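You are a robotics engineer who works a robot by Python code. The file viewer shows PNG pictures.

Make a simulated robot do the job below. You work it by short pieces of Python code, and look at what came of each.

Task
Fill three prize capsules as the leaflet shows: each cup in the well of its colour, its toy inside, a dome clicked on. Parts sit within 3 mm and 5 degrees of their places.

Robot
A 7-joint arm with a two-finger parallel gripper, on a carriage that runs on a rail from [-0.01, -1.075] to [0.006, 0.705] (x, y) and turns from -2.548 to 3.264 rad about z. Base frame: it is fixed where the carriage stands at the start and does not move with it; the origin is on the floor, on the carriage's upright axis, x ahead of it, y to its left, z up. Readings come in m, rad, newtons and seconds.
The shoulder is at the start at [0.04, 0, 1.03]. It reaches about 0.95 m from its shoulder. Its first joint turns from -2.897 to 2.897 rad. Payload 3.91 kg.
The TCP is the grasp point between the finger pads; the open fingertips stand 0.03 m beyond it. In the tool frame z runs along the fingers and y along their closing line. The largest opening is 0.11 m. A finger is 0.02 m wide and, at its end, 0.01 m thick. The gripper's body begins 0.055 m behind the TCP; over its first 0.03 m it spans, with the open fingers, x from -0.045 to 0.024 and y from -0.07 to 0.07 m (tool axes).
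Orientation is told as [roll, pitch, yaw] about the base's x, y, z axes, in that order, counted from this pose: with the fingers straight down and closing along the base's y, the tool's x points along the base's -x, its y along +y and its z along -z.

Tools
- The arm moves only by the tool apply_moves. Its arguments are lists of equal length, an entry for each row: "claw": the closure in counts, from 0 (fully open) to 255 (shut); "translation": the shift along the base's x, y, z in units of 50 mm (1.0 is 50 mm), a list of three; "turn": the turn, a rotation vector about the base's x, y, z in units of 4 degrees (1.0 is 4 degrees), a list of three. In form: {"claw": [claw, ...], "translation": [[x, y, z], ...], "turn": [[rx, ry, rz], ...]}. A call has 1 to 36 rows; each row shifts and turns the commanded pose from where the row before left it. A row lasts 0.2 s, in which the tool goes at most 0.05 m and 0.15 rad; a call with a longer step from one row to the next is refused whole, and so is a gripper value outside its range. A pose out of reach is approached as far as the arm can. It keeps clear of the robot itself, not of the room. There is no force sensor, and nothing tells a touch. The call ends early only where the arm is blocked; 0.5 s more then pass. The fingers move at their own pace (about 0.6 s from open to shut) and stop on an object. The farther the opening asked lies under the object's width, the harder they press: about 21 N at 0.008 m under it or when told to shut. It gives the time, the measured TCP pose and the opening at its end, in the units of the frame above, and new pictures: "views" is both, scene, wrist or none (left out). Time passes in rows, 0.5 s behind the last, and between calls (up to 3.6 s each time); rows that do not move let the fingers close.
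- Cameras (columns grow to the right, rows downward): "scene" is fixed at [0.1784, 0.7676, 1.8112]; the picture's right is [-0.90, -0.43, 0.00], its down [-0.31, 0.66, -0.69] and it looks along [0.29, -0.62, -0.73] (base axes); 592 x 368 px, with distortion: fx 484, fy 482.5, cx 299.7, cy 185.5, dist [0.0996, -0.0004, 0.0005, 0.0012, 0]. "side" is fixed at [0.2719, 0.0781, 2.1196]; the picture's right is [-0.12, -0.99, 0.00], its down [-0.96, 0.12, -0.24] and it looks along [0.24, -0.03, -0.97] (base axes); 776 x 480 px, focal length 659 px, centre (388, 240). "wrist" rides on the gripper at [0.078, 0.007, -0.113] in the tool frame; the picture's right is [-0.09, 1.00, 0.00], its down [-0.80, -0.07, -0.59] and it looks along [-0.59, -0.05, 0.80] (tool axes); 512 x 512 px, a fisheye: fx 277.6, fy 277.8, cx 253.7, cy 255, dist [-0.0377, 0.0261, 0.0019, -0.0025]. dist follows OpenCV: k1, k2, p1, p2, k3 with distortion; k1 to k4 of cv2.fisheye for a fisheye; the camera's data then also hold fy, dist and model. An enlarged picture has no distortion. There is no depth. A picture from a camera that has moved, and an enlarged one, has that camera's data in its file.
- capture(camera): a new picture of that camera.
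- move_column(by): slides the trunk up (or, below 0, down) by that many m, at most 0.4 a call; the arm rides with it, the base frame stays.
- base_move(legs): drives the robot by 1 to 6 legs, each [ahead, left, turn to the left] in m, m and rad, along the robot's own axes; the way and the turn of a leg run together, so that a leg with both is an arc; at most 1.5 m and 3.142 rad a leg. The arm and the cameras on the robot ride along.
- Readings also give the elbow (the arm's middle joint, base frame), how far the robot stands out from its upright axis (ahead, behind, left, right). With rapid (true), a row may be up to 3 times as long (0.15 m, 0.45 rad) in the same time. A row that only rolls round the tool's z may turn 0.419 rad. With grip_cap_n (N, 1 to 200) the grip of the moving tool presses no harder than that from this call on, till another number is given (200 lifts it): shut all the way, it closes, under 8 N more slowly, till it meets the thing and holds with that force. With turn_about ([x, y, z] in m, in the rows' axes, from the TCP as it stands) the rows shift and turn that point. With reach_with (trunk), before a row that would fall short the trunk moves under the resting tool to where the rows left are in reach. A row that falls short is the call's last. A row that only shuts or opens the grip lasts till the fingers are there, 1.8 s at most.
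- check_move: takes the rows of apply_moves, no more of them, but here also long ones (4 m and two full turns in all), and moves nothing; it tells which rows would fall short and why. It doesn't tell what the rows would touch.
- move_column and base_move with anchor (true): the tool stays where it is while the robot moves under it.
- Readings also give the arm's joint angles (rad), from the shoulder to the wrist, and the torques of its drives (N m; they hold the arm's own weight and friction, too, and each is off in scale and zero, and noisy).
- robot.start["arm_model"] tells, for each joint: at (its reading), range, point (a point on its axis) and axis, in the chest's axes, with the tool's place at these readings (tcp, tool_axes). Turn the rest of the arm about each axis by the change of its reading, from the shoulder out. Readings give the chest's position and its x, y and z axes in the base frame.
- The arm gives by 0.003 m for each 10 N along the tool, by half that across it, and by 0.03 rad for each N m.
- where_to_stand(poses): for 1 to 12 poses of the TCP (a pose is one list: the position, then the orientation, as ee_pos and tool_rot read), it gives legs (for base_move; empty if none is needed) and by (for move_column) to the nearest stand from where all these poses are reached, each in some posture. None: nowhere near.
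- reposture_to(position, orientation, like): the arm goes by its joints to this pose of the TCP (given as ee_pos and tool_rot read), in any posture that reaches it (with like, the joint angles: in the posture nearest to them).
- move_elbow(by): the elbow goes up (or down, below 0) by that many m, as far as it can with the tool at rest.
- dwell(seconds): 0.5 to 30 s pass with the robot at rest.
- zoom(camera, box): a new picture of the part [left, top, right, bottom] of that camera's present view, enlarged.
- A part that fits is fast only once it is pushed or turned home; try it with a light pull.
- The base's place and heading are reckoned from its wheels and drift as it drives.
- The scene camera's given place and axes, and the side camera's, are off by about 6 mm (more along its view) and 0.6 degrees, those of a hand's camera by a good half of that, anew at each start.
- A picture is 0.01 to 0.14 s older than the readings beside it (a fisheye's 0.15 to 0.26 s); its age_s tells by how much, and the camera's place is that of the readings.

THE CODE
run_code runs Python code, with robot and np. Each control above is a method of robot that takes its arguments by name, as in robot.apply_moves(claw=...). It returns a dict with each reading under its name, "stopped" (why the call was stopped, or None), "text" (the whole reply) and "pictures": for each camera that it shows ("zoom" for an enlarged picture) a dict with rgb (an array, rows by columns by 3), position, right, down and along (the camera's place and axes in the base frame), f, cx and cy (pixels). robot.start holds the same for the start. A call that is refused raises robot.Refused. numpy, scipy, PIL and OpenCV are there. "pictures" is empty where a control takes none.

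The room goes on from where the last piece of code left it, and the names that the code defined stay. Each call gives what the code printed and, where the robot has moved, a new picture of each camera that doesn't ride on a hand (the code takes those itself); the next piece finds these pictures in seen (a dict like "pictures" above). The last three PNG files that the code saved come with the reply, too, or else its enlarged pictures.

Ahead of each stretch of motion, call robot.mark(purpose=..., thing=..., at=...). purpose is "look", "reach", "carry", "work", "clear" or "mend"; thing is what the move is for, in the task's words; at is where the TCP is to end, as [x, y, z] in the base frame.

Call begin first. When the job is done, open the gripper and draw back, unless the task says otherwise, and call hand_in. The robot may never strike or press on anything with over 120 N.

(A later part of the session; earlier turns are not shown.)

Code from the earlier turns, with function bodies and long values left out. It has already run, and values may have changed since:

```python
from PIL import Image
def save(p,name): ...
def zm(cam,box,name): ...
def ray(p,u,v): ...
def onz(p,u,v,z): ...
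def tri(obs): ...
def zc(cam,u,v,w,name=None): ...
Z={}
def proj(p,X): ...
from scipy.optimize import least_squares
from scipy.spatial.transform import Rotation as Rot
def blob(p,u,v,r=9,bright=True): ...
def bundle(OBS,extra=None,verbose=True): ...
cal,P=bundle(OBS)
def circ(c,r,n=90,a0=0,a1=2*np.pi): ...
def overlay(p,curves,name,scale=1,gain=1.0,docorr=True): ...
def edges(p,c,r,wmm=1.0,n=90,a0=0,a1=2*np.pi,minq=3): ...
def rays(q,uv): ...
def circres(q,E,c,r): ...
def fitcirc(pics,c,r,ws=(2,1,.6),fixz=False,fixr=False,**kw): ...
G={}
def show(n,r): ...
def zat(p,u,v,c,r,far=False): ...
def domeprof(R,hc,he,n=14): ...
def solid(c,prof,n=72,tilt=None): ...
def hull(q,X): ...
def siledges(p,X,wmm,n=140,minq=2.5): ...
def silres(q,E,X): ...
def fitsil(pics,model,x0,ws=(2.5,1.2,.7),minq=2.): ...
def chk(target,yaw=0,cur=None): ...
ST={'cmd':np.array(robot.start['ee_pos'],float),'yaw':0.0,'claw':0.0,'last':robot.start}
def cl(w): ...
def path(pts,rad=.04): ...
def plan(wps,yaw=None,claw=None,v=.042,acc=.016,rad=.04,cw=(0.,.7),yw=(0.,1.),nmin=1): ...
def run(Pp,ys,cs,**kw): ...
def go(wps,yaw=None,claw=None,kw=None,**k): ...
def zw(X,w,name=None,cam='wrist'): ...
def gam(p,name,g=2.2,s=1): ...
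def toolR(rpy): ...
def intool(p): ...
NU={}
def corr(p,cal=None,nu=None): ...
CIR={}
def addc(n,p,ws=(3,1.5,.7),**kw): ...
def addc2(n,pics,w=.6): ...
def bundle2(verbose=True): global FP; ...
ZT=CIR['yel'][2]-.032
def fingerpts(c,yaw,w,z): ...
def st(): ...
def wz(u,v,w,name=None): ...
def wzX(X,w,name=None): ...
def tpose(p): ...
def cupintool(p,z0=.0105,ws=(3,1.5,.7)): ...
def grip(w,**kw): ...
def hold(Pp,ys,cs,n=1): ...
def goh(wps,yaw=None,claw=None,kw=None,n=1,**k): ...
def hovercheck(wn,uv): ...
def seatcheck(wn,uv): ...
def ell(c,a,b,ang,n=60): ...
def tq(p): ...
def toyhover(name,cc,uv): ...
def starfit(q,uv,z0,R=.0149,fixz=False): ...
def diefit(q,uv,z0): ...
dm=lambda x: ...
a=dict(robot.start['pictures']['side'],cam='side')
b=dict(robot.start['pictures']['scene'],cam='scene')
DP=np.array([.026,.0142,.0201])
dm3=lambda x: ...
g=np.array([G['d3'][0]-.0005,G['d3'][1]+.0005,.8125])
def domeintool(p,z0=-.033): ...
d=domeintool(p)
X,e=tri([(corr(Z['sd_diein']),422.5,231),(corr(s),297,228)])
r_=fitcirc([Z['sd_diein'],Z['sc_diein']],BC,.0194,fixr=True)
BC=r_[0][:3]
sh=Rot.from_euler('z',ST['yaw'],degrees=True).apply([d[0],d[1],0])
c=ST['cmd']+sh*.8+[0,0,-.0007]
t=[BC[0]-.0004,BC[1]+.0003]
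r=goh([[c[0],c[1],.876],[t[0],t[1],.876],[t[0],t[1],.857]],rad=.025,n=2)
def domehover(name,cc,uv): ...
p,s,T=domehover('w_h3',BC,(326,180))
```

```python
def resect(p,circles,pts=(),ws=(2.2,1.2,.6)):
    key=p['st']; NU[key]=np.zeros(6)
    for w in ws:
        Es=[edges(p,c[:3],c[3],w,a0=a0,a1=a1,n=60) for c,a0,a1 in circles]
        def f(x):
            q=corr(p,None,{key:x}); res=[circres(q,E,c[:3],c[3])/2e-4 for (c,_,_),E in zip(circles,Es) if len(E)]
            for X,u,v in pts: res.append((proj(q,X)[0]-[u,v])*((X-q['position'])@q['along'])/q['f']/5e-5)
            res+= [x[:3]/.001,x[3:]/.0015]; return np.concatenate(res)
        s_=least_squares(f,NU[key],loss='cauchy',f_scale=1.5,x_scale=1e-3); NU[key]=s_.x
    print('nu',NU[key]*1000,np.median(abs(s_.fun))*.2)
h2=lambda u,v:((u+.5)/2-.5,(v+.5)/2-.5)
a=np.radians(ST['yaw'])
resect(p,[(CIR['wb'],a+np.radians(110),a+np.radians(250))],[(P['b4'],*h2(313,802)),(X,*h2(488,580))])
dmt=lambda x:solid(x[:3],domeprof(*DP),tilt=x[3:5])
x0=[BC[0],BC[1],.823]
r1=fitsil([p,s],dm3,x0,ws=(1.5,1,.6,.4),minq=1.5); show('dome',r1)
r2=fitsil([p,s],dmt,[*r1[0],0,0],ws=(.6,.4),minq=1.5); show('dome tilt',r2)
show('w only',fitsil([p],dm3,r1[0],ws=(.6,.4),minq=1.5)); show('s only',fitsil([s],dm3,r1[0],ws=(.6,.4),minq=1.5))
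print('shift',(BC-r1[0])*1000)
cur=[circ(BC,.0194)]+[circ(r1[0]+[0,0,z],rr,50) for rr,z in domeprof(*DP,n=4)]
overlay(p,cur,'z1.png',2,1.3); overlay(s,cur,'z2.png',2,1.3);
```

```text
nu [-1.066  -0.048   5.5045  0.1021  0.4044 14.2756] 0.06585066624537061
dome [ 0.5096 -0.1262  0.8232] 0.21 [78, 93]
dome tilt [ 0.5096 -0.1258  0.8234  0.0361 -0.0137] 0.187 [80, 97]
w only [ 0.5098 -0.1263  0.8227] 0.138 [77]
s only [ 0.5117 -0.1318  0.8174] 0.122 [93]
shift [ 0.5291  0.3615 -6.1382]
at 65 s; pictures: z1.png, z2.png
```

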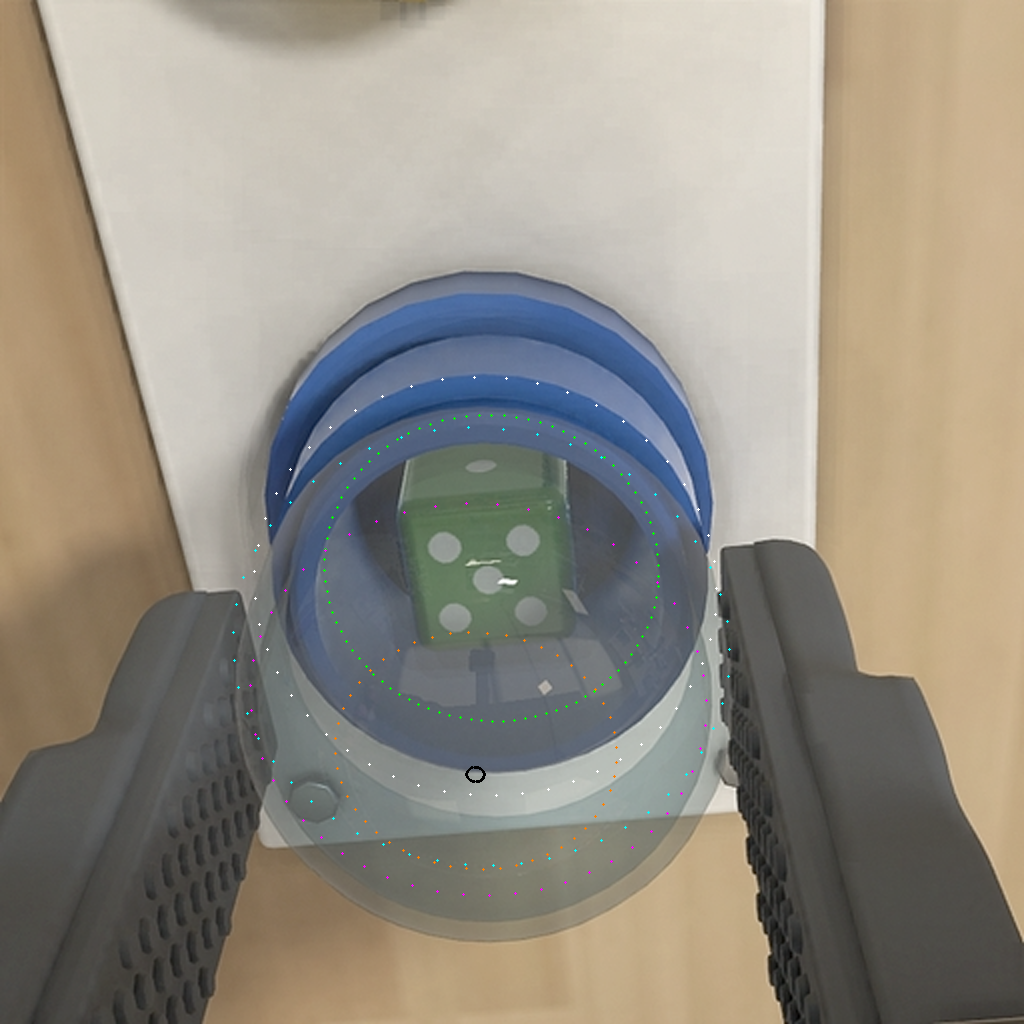

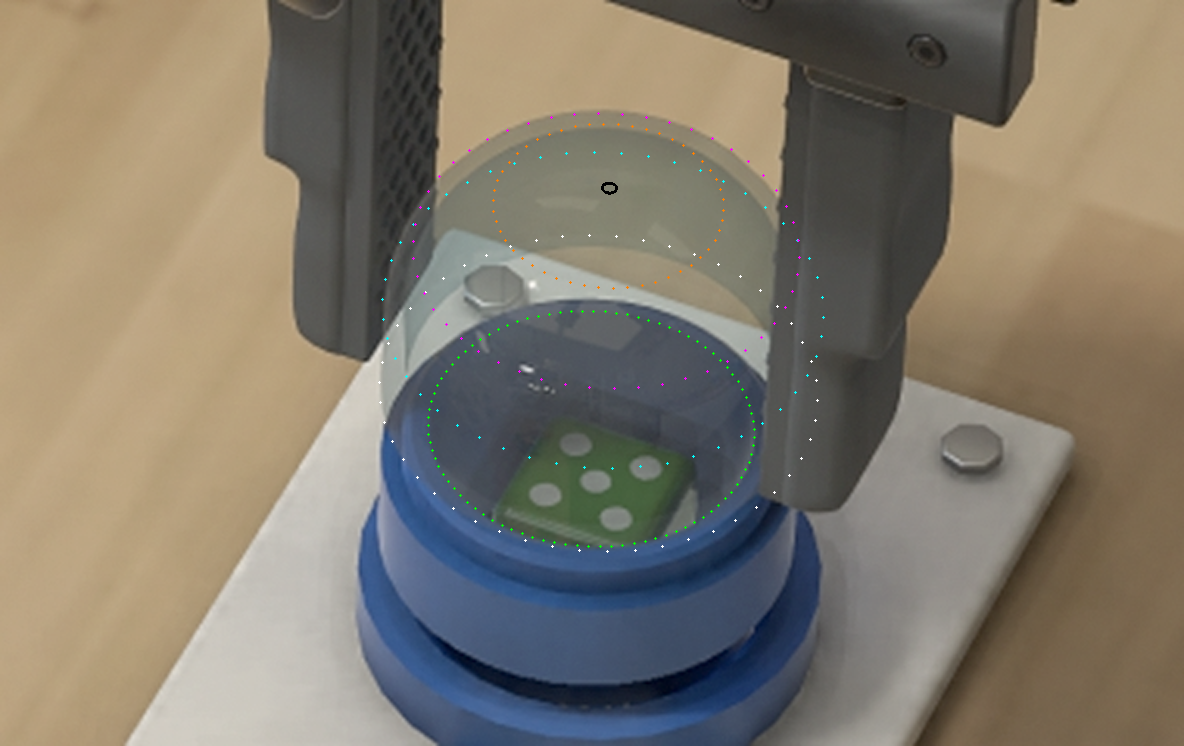

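```python
XD=X.copy(); sdq=corr(Z['sd_diein'])
pips=[onz(sdq,u,v,XD[2]) for u,v in [(392,271),(381,200),(453,191.5),(464,262.5)]]
pts=[(P['b4'],*h2(313,802)),(XD,*h2(488,580))]+[(pp,*h2(*uv)) for pp,uv in zip(pips,[(444.5,547),(523,540.5),(531,611),(455,617.5)])]
resect(p,[],pts,ws=(1,)); n0=NU[p['st']].copy()
def resect2(p,circles,pts=(),ws=(.7,.5)):
    key=p['st']
    for w in ws:
        Es=[edges(p,c[:3],c[3],w,a0=a0,a1=a1,n=60) for c,a0,a1 in circles]
        def f(x):
            q=corr(p,None,{key:x}); res=[circres(q,E,c[:3],c[3])/4e-4 for (c,_,_),E in zip(circles,Es) if len(E)]
            for X,u,v in pts: res.append((proj(q,X)[0]-[u,v])*((X-q['position'])@q['along'])/q['f']/1.5e-4)
            res+= [x[:3]/.001,x[3:]/.0015]; return np.concatenate(res)
        s_=least_squares(f,NU.get(key,np.zeros(6)),loss='soft_l1',f_scale=1.5,x_scale=1e-3); NU[key]=s_.x
    print('nu',NU[key]*1000,np.median(abs(s_.fun))*.4)
resect2(p,[(CIR['wb'],a+np.radians(110),a+np.radians(250))],pts)
x0=[BC[0],BC[1],.823]
r1=fitsil([p,s],dm3,x0,ws=(1.,.6,.4),minq=1.5); show('dome',r1)
r2=fitsil([p,s],dmt,[*r1[0],0,0],ws=(.6,.4),minq=1.5); show('dome tilt',r2)
show('w only',fitsil([p],dm3,r1[0],ws=(.6,.4),minq=1.5))
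print('shift',(BC-r1[0])*1000)
cur=[circ(BC,.0194)]+[circ(r1[0]+[0,0,z],rr,50) for rr,z in domeprof(*DP,n=4)]
overlay(p,cur,'z1.png',2,1.3); overlay(s,cur,'z2.png',2,1.3);
```

```text
nu [ 0.1786  0.5847 -0.9847  0.3479  0.4292 -0.515 ] 0.07642853466200708
nu [ 0.1013  0.3651 -1.4898 -0.0064  0.1066 -0.4299] 0.05873980407932605
dome [ 0.5097 -0.1267  0.8227] 0.171 [106, 91]
dome tilt [ 0.5097 -0.1262  0.8231  0.0315 -0.0229] 0.158 [112, 96]
w only [ 0.5097 -0.1264  0.823 ] 0.127 [102]
shift [ 0.4281  0.7813 -5.6983]
at 65 s; pictures: z1.png, z2.png
```

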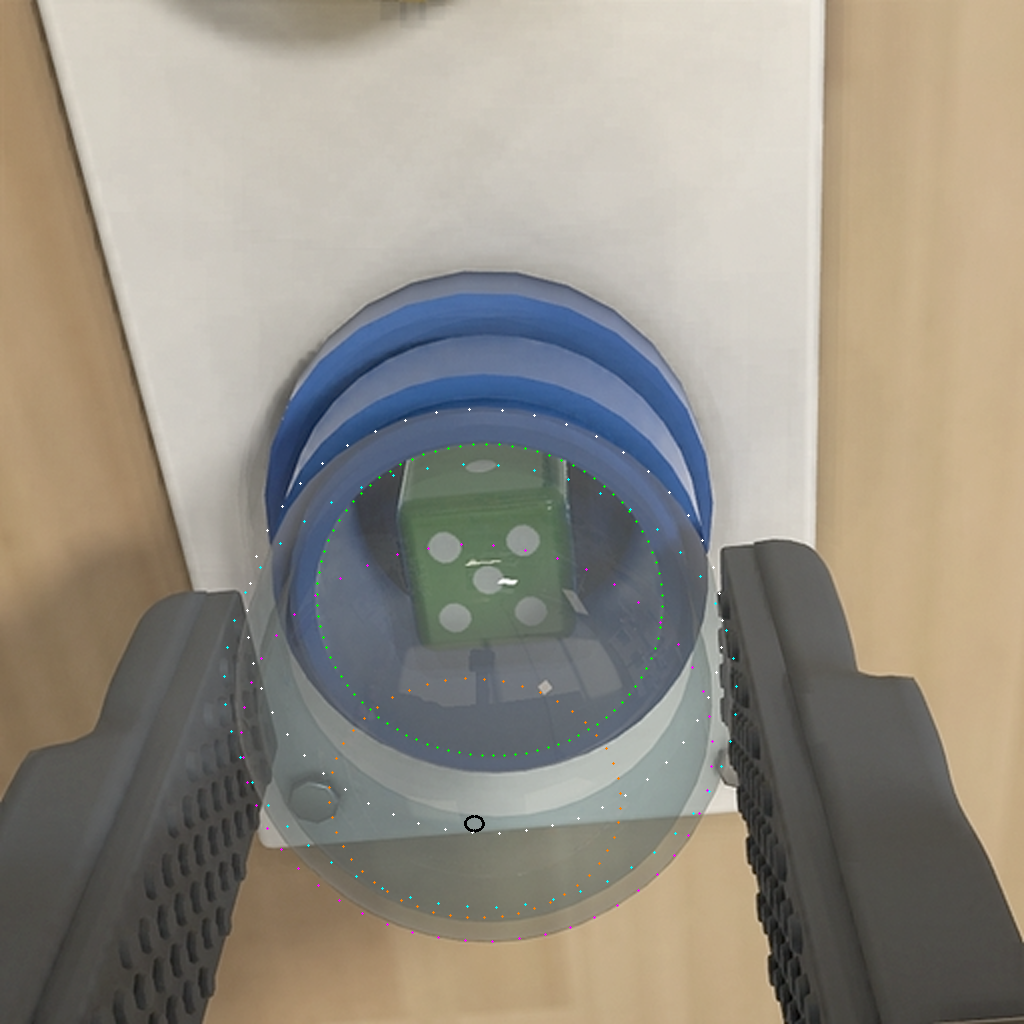

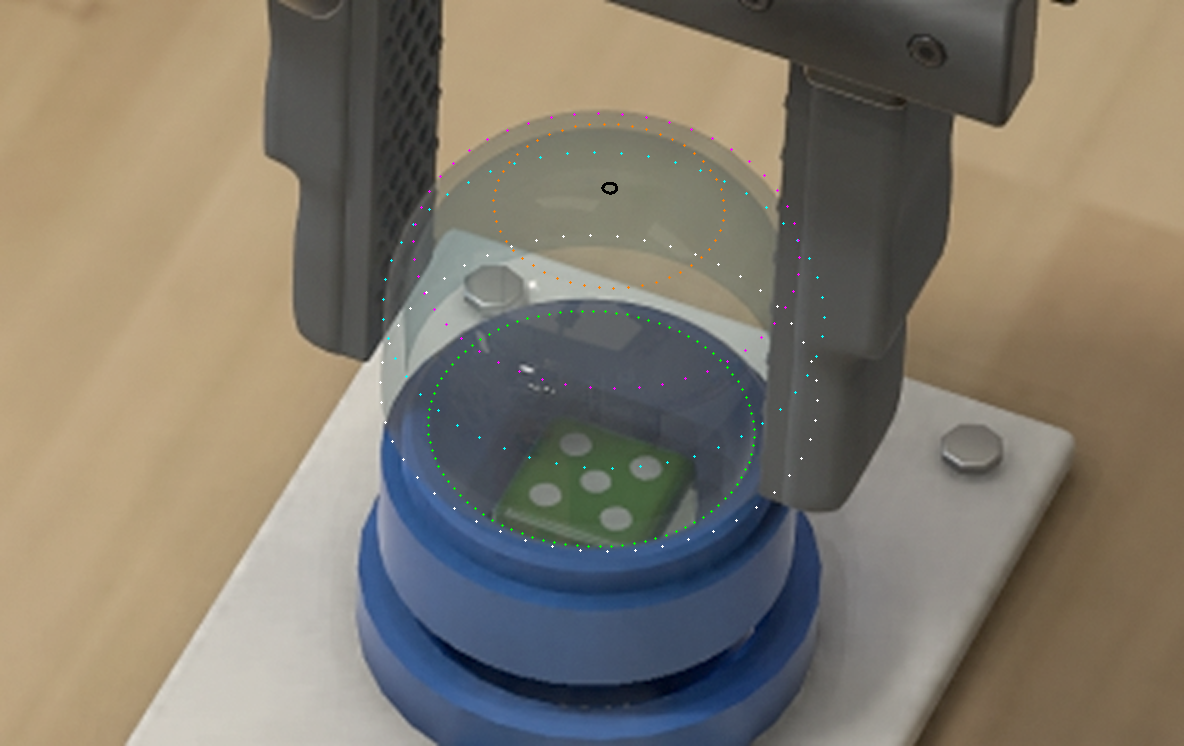

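```python
c=ST['cmd']+[.0004,.0005,0]; zh=c[2]
robot.mark(purpose='work',thing='dome on the blue cup',at=[BC[0],BC[1],.8455])
r=goh([[c[0],c[1],zh-.003],[c[0],c[1],zh-.0165]],v=.003,acc=.003,rad=.001,n=2)
def domestate(cc,uv,wn,z0,pts=()):
    st(); p=wz(247,200,170); T,Rr=tpose(p); print('tool',T)
    s=zc('scene',*uv,50)
    Image.fromarray(overlay(p,[],None,2,1.3)).save('z1.png'); Image.fromarray(overlay(s,[],None,2,1.3)).save('z2.png')
    best=None
    for z in np.arange(z0-.003,z0+.0081,.001):
        X_=dm3([cc[0],cc[1],z]); E=siledges(s,X_,.6,minq=2)
        q=corr(s); top=E[E[:,1]<proj(q,[cc[0],cc[1],z+.026])[0,1]] if len(E) else E
        if len(top)>15:
            f=lambda y:silres(q,top,dm3([cc[0],cc[1],y[0]]))/2e-4
            o=least_squares(f,[z],loss='cauchy',x_scale=1e-3); sc_=np.sum(abs(o.fun)<1)
            if best is None or sc_>best[0]: best=(sc_,o.x[0])
    print('dome base z from scene (on cup axis)',best)
    return p,s
p,s=domestate(BC,(326,180),'wb',.812)
```

```text
rows 9 t 66.5 stopped None cmd [ 0.5101 -0.1251  0.8405] -90.4 ee [ 0.5098 -0.1261  0.8462] err mm [-0.3 -1.   5.7] rot [ -0.06  -0.06 -90.53] w 0.0487
  tau [-0.38, -12.01, 0.27, -3.73, 0.07, -0.75, -0.17] chest [-0.0008, -0.0005, 1.0311]
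tool [ 0.5101 -0.1262  0.8472]
dome base z from scene (on cup axis) (np.int64(30), np.float64(0.8119778329382378))
at 67 s; pictures: scene, side, z1.png, z2.png
```

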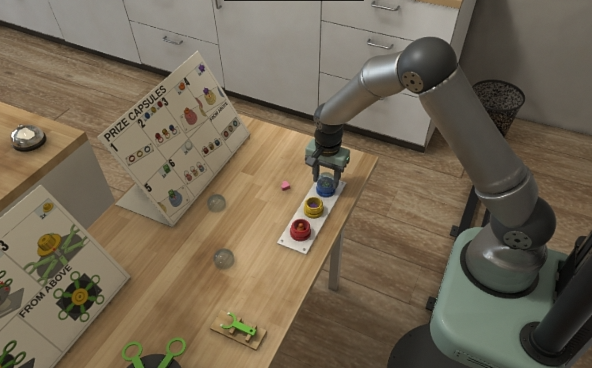

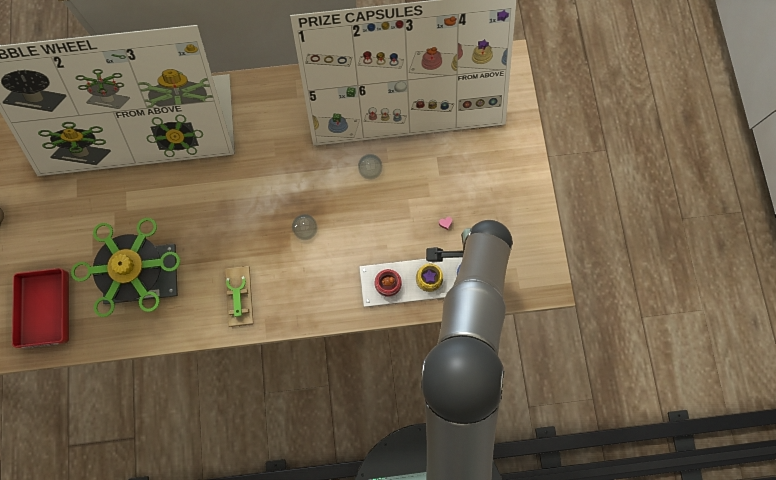

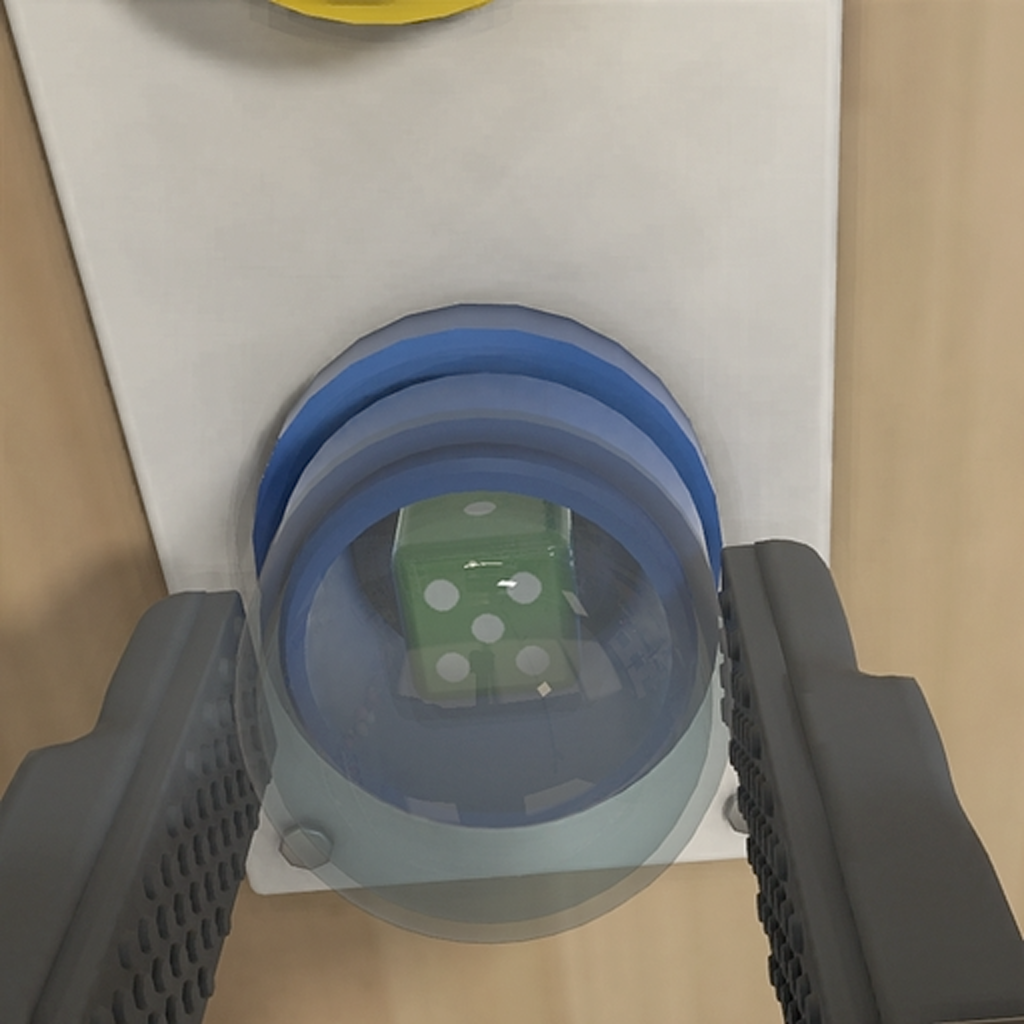

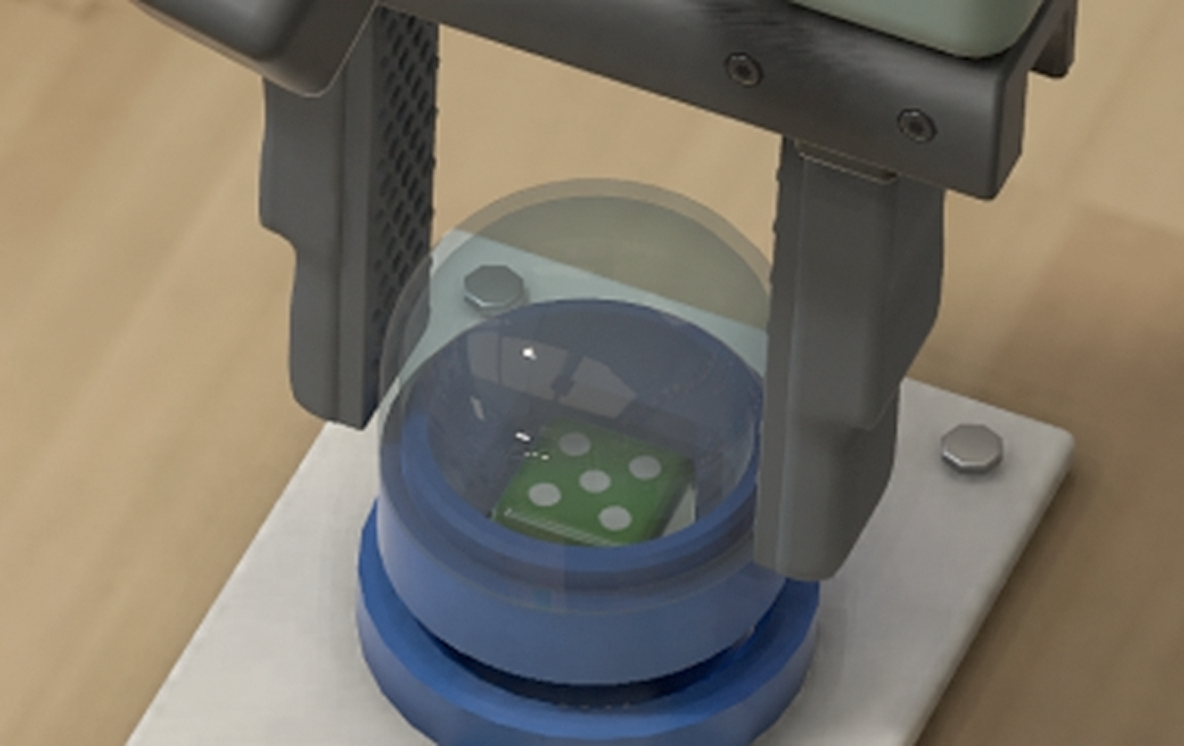

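```python
Z['press3']=p; Z['press3s']=s
c=ST['cmd'].copy()
r=goh([[c[0],c[1],.8495]],v=.004,acc=.004,n=1)
p,s=domestate(BC,(326,180),'wb',.815)
Image.fromarray(np.hstack([Z['press3s']['rgb'],s['rgb']])).save('z2.png')
```

```text
rows 5 t 67.6 stopped None cmd [ 0.5101 -0.1251  0.8495] -90.4 ee [ 0.5102 -0.1258  0.8494] err mm [ 0.1 -0.7 -0.1] rot [ -0.17   0.   -90.41] w 0.0487
  tau [-0.43, -19.06, -1.14, -7.31, -0.12, -0.72, -0.09] chest [-0.0, 0.0004, 1.0312]
tool [ 0.511  -0.1271  0.8475]
dome base z from scene (on cup axis) (np.int64(30), np.float64(0.815175320226757))
at 68 s; pictures: scene, side, z1.png, z2.png
```

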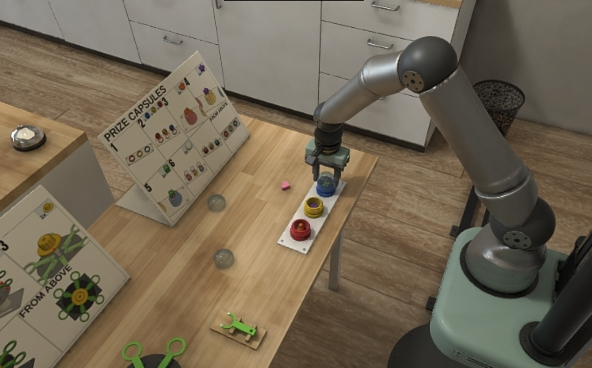

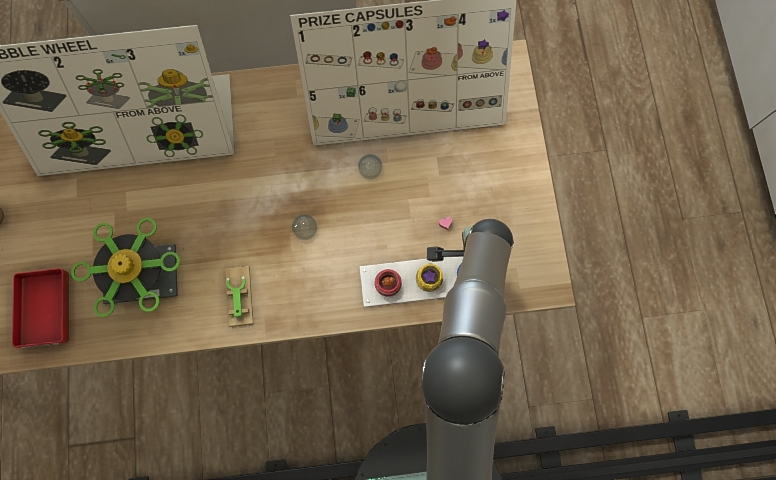

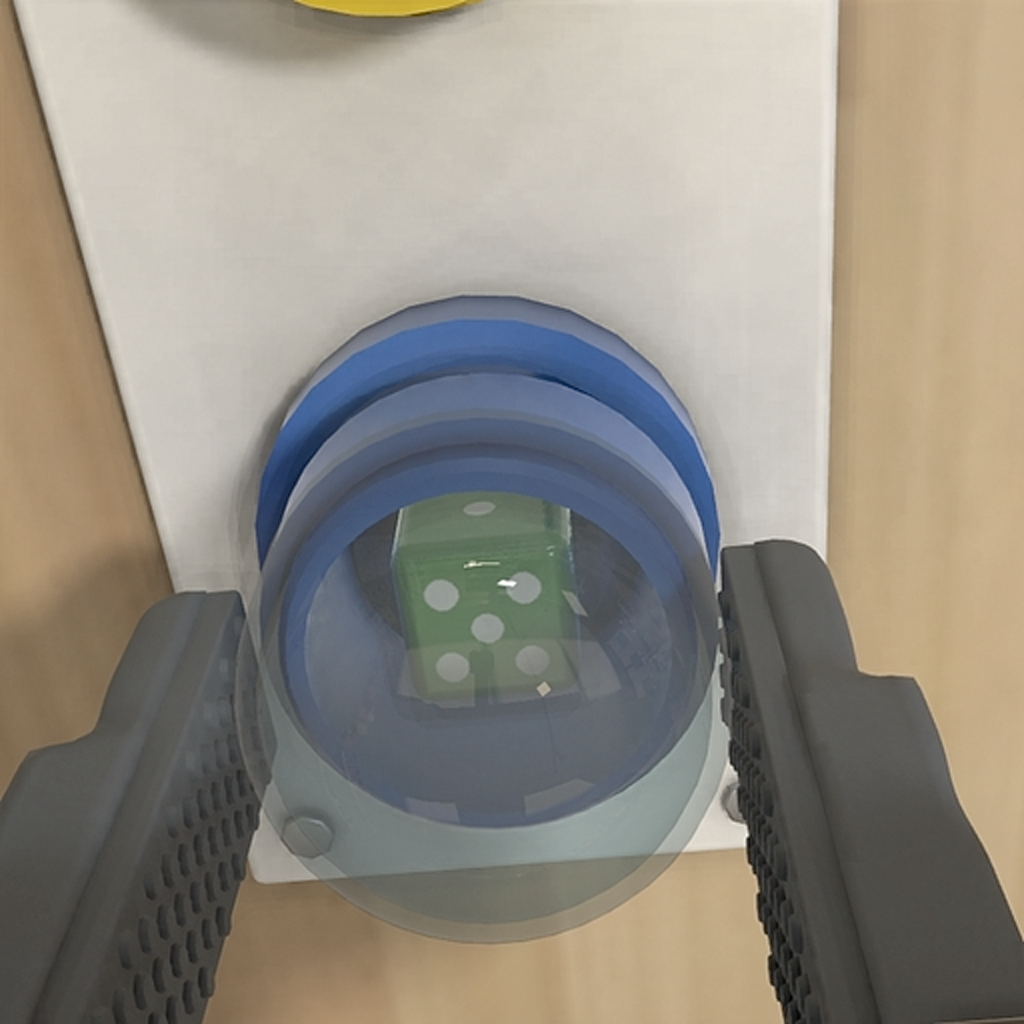

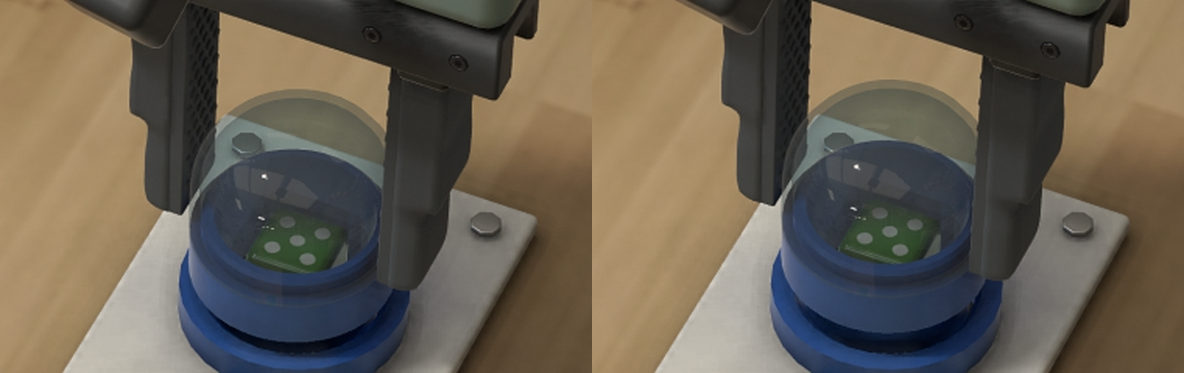

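```python
c=ST['cmd'].copy(); c[2]=.8450
r=run([[c[0],c[1],.847],c,c],[ST['yaw']]*3,[ST['claw']]*3)
robot.mark(purpose='clear',thing='blue capsule',at=[c[0],c[1],.895])
r=run([c,c],[ST['yaw']]*2,[cl(.070)]*2)
g=np.array([G['d2'][0]-.0003,G['d2'][1]-.0003,.8125])
robot.mark(purpose='reach',thing='dome',at=list(g))
r=goh([[c[0],c[1],.90],[g[0],g[1],.885],g],rad=.025,n=2)
st(); p=wz(247,205,170); Z['w_d2']=p; print(tpose(p)[0]); d=domeintool(p)
Z['sc_cap3']=zc('scene',322,192,60,'z2.png')
Z['sd_cap3']=zc('side',450,274,70,'z3.png')
```

```text
rows 3 t 68.3 stopped None cmd [ 0.5101 -0.1251  0.845 ] -90.4 ee [ 0.5102 -0.1244  0.8456] err mm [0.1 0.7 0.6] rot [ -0.11  -0.17 -90.41] w 0.0487
  tau [-0.77, -18.8, -0.58, -6.34, -0.07, -0.61, -0.06] chest [-0.0002, 0.0003, 1.0313]
rows 2 t 69.1 stopped None cmd [ 0.5101 -0.1251  0.845 ] -90.4 ee [ 0.5116 -0.1248  0.8455] err mm [1.5 0.3 0.5] rot [ -0.11  -0.17 -90.41] w 0.0696
  tau [-0.2, -18.83, -1.2, -5.39, -0.15, -0.1, -0.12] chest [-0.0, 0.0003, 1.0312]
rows 15 t 72.2 stopped None cmd [0.7652 0.0508 0.8125] -90.4 ee [0.7666 0.0513 0.8132] err mm [1.4 0.5 0.7] rot [ -0.11  -0.17 -90.41] w 0.0696
  tau [-0.37, -28.68, -0.77, -7.41, -0.18, -0.09, -0.18] chest [-0.0, 0.0003, 1.0312]
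[0.7684 0.0504 0.8128]
dome in tool [ 0.0001 -0.0016 -0.0336] 0.067 [138]
at 72 s; pictures: scene, side, z1.png, z2.png, z3.png
```

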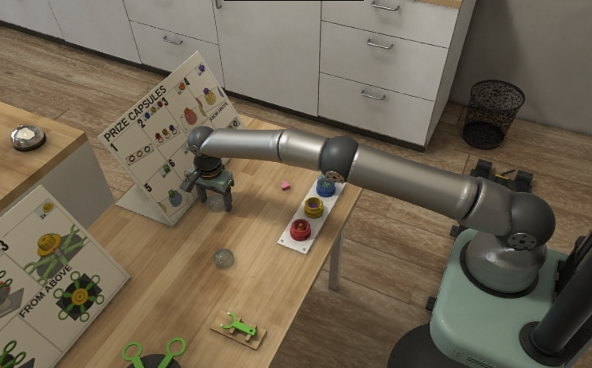

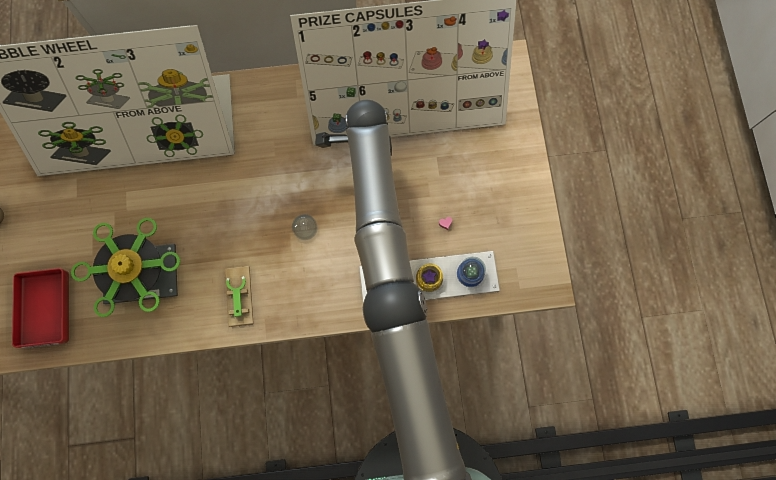

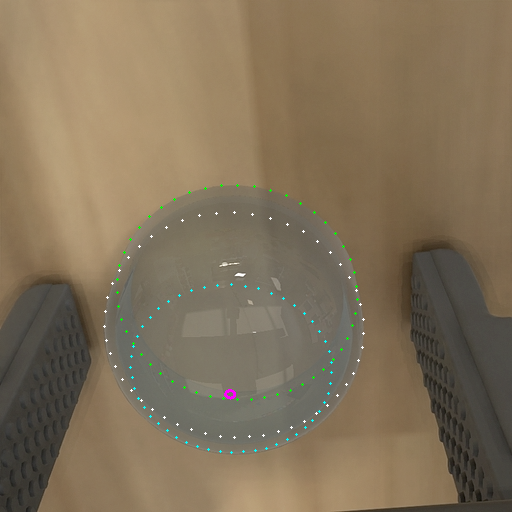

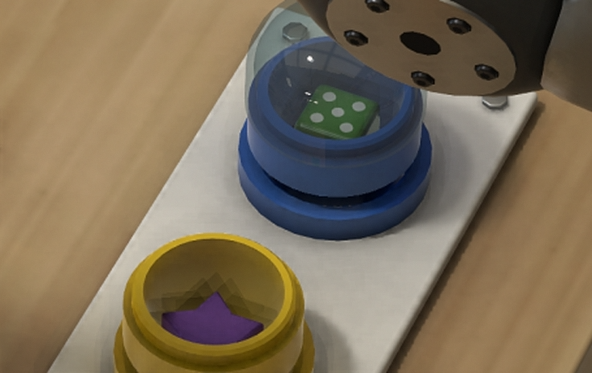

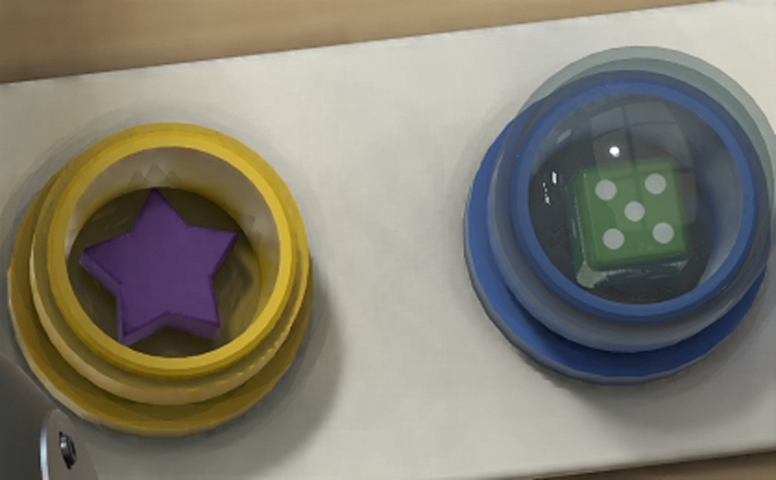

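```python
r_=fitcirc([Z['sd_cap3'],Z['sc_cap3']],[.5107,-.0414,.8172],.0194,fixr=True,ws=(1,.6)); show('ycup',r_); YC=r_[0][:3]
sh=Rot.from_euler('z',ST['yaw'],degrees=True).apply([d[0],d[1],0])
c=ST['cmd']+sh*.9+[0,0,-.0003]
r=run([c,c,c],[ST['yaw']]*3,[cl(.070),cl(.040),cl(.040)])
assert .046<r['gripper_width']<.055
robot.mark(purpose='carry',thing='dome',at=[YC[0],YC[1],.846])
t=[YC[0]-.0004,YC[1]+.0006]
r=goh([[c[0],c[1],.876],[t[0],t[1],.876],[t[0],t[1],.857]],rad=.025,n=2)
p,s,T=domehover('w_h2',YC,(314,201))
overlay(p,[circ(YC,.0194),circ(CIR['wy'][:3],.0279)],'z1.png',2,1.3); overlay(s,[circ(YC,.0194)],'z2.png',2,1.3);
```

```text
ycup [ 0.5108 -0.0414  0.8173  0.0194] 0.06 [89, 90]
rows 3 t 73.1 stopped None cmd [0.7638 0.0507 0.8122] -90.4 ee [0.7645 0.0515 0.8126] err mm [0.7 0.8 0.4] rot [ -0.11  -0.17 -90.41] w 0.0491
  tau [-0.04, -28.04, -1.04, -7.94, -0.15, 0.0, -0.13] chest [0.0001, 0.0003, 1.0312]
rows 13 t 75.8 stopped None cmd [ 0.5104 -0.0408  0.857 ] -90.4 ee [ 0.5101 -0.0413  0.8578] err mm [-0.3 -0.5  0.8] rot [ -0.11  -0.17 -90.41] w 0.0491
  tau [-0.33, -17.98, -1.06, -5.65, -0.22, 0.04, -0.03] chest [0.0001, 0.0003, 1.0312]
tool [ 0.5101 -0.0414  0.8568]
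at 76 s; pictures: scene, side, z1.png, z2.png
```

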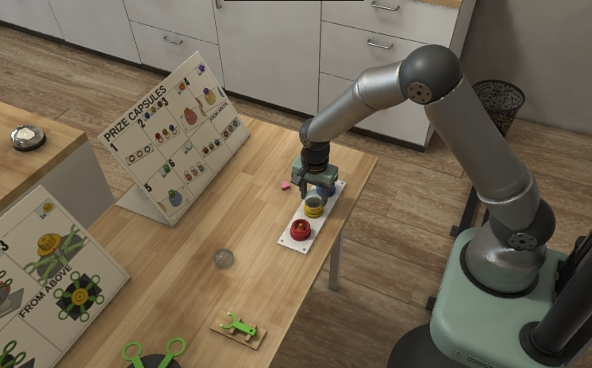

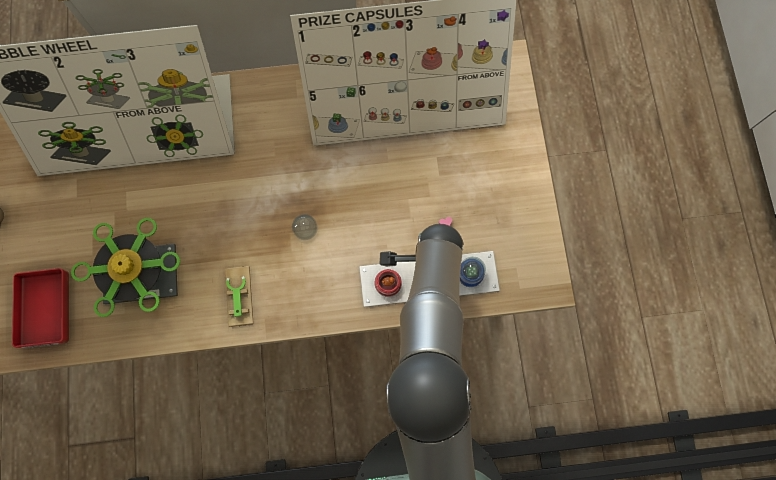

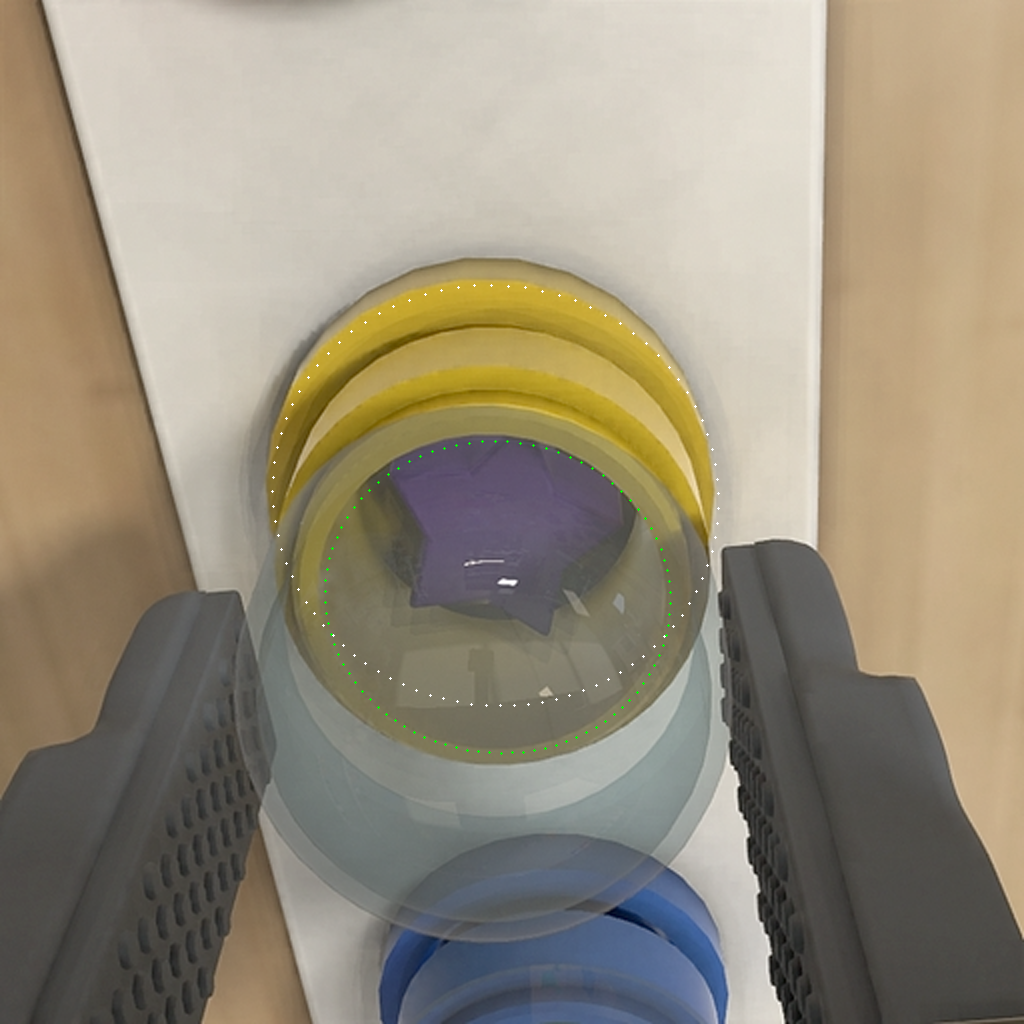

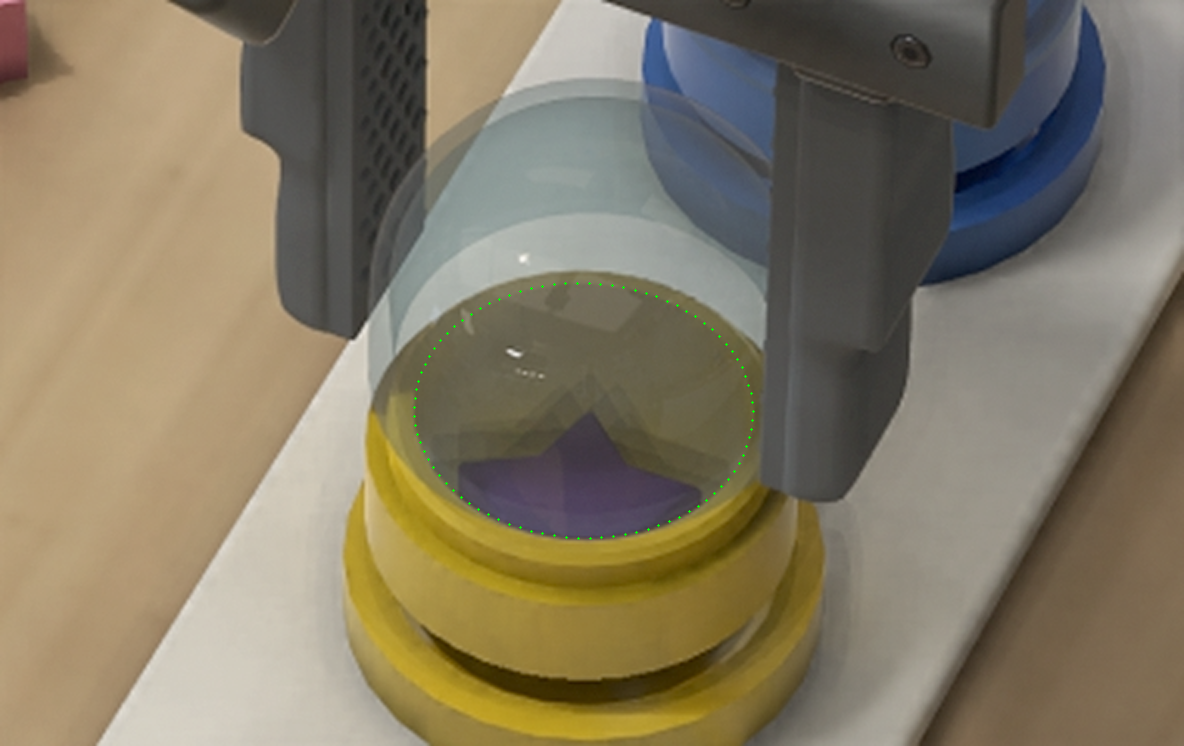

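```python
def domealign(p,s,cc,wn,init):
    a=np.radians(ST['yaw']); NU[p['st']]=np.r_[init,0,0,0]
    resect2(p,[(CIR[wn],a+np.radians(105),a+np.radians(255)),(np.r_[cc,.0194],a+np.radians(110),a+np.radians(250))],ws=(.9,.6,.5))
    r1=fitsil([p,s],dm3,[cc[0],cc[1],.8232],ws=(1.3,.8,.5,.4),minq=1.5); show('dome',r1)
    r2=fitsil([p],dm3,r1[0],ws=(.6,.4),minq=1.5); show('w only',r2)
    print('shift',(cc-r1[0])*1000)
    cur=[circ(cc,.0194),circ(CIR[wn][:3],.0279)]+[circ(r1[0]+[0,0,z],rr,50) for rr,z in domeprof(*DP,n=4)]
    overlay(p,cur,'z1.png',2,1.3); overlay(s,cur,'z2.png',2,1.3)
    return (r1[0]+r2[0])/2
D2=domealign(p,s,YC,'wy',[.0004,-.0004,.0004])
```

```text
nu [ 0.6129 -0.6118  0.4585  0.0997 -0.4945  0.0903] 0.0638916804547255
dome [ 0.5104 -0.0436  0.8223] 0.169 [93, 92]
w only [ 0.5105 -0.0436  0.8225] 0.183 [87]
shift [ 0.3793  2.2627 -5.0353]
at 76 s; pictures: z1.png, z2.png
```

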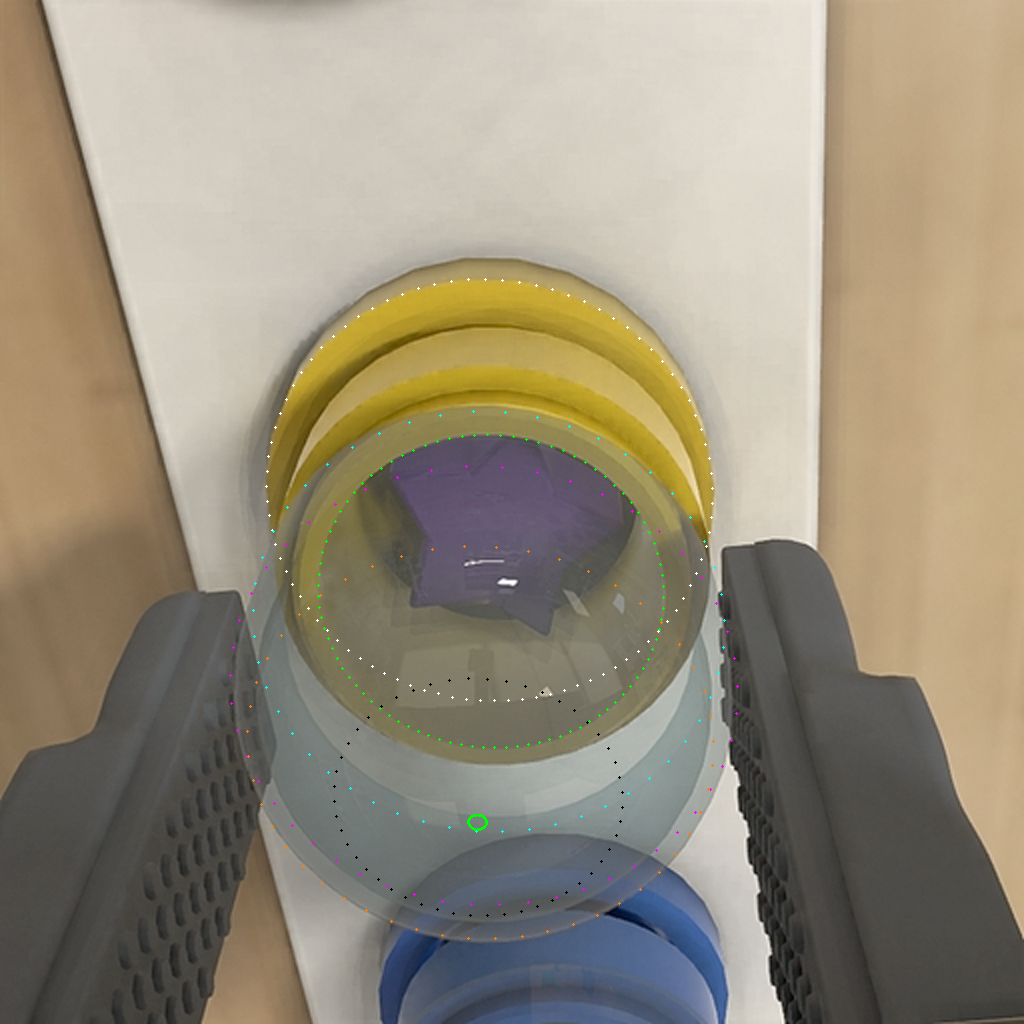

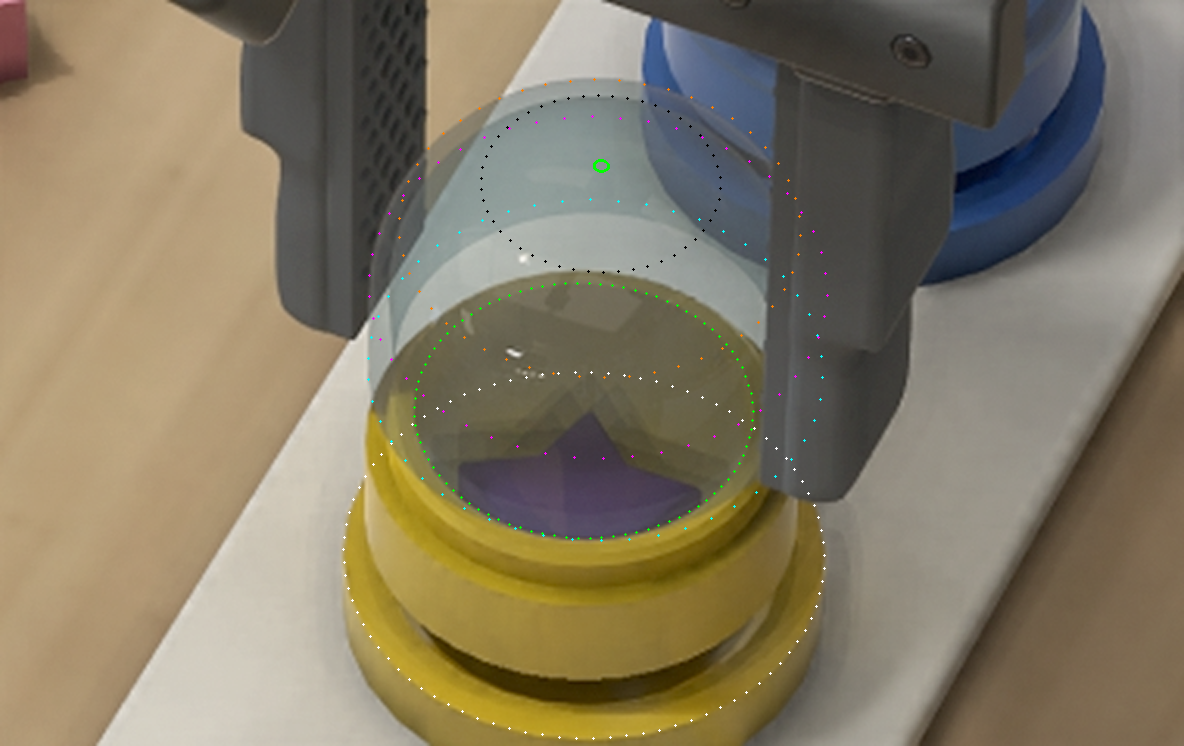

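```python
c=ST['cmd']+[.0003,.0016,0]; zh=c[2]
robot.mark(purpose='work',thing='dome on the yellow cup',at=[YC[0],YC[1],.8455])
r=goh([[c[0],c[1],zh-.002],[c[0],c[1],zh-.0168]],v=.003,acc=.003,rad=.001,n=2)
p,s=domestate(YC,(314,201),'wy',.812); Z['press2']=p; Z['press2s']=s
```

```text
rows 9 t 77.7 stopped None cmd [ 0.5107 -0.0392  0.8402] -90.4 ee [ 0.5103 -0.0399  0.8456] err mm [-0.4 -0.7  5.4] rot [ -0.23  -0.17 -90.41] w 0.0489
  tau [-0.72, -11.65, -0.03, -3.88, 0.1, -0.77, -0.1] chest [-0.0017, 0.0003, 1.03]
tool [ 0.5118 -0.0414  0.8453]
dome base z from scene (on cup axis) (np.int64(27), np.float64(0.8106537337865459))
at 78 s; pictures: scene, side, z1.png, z2.png
```

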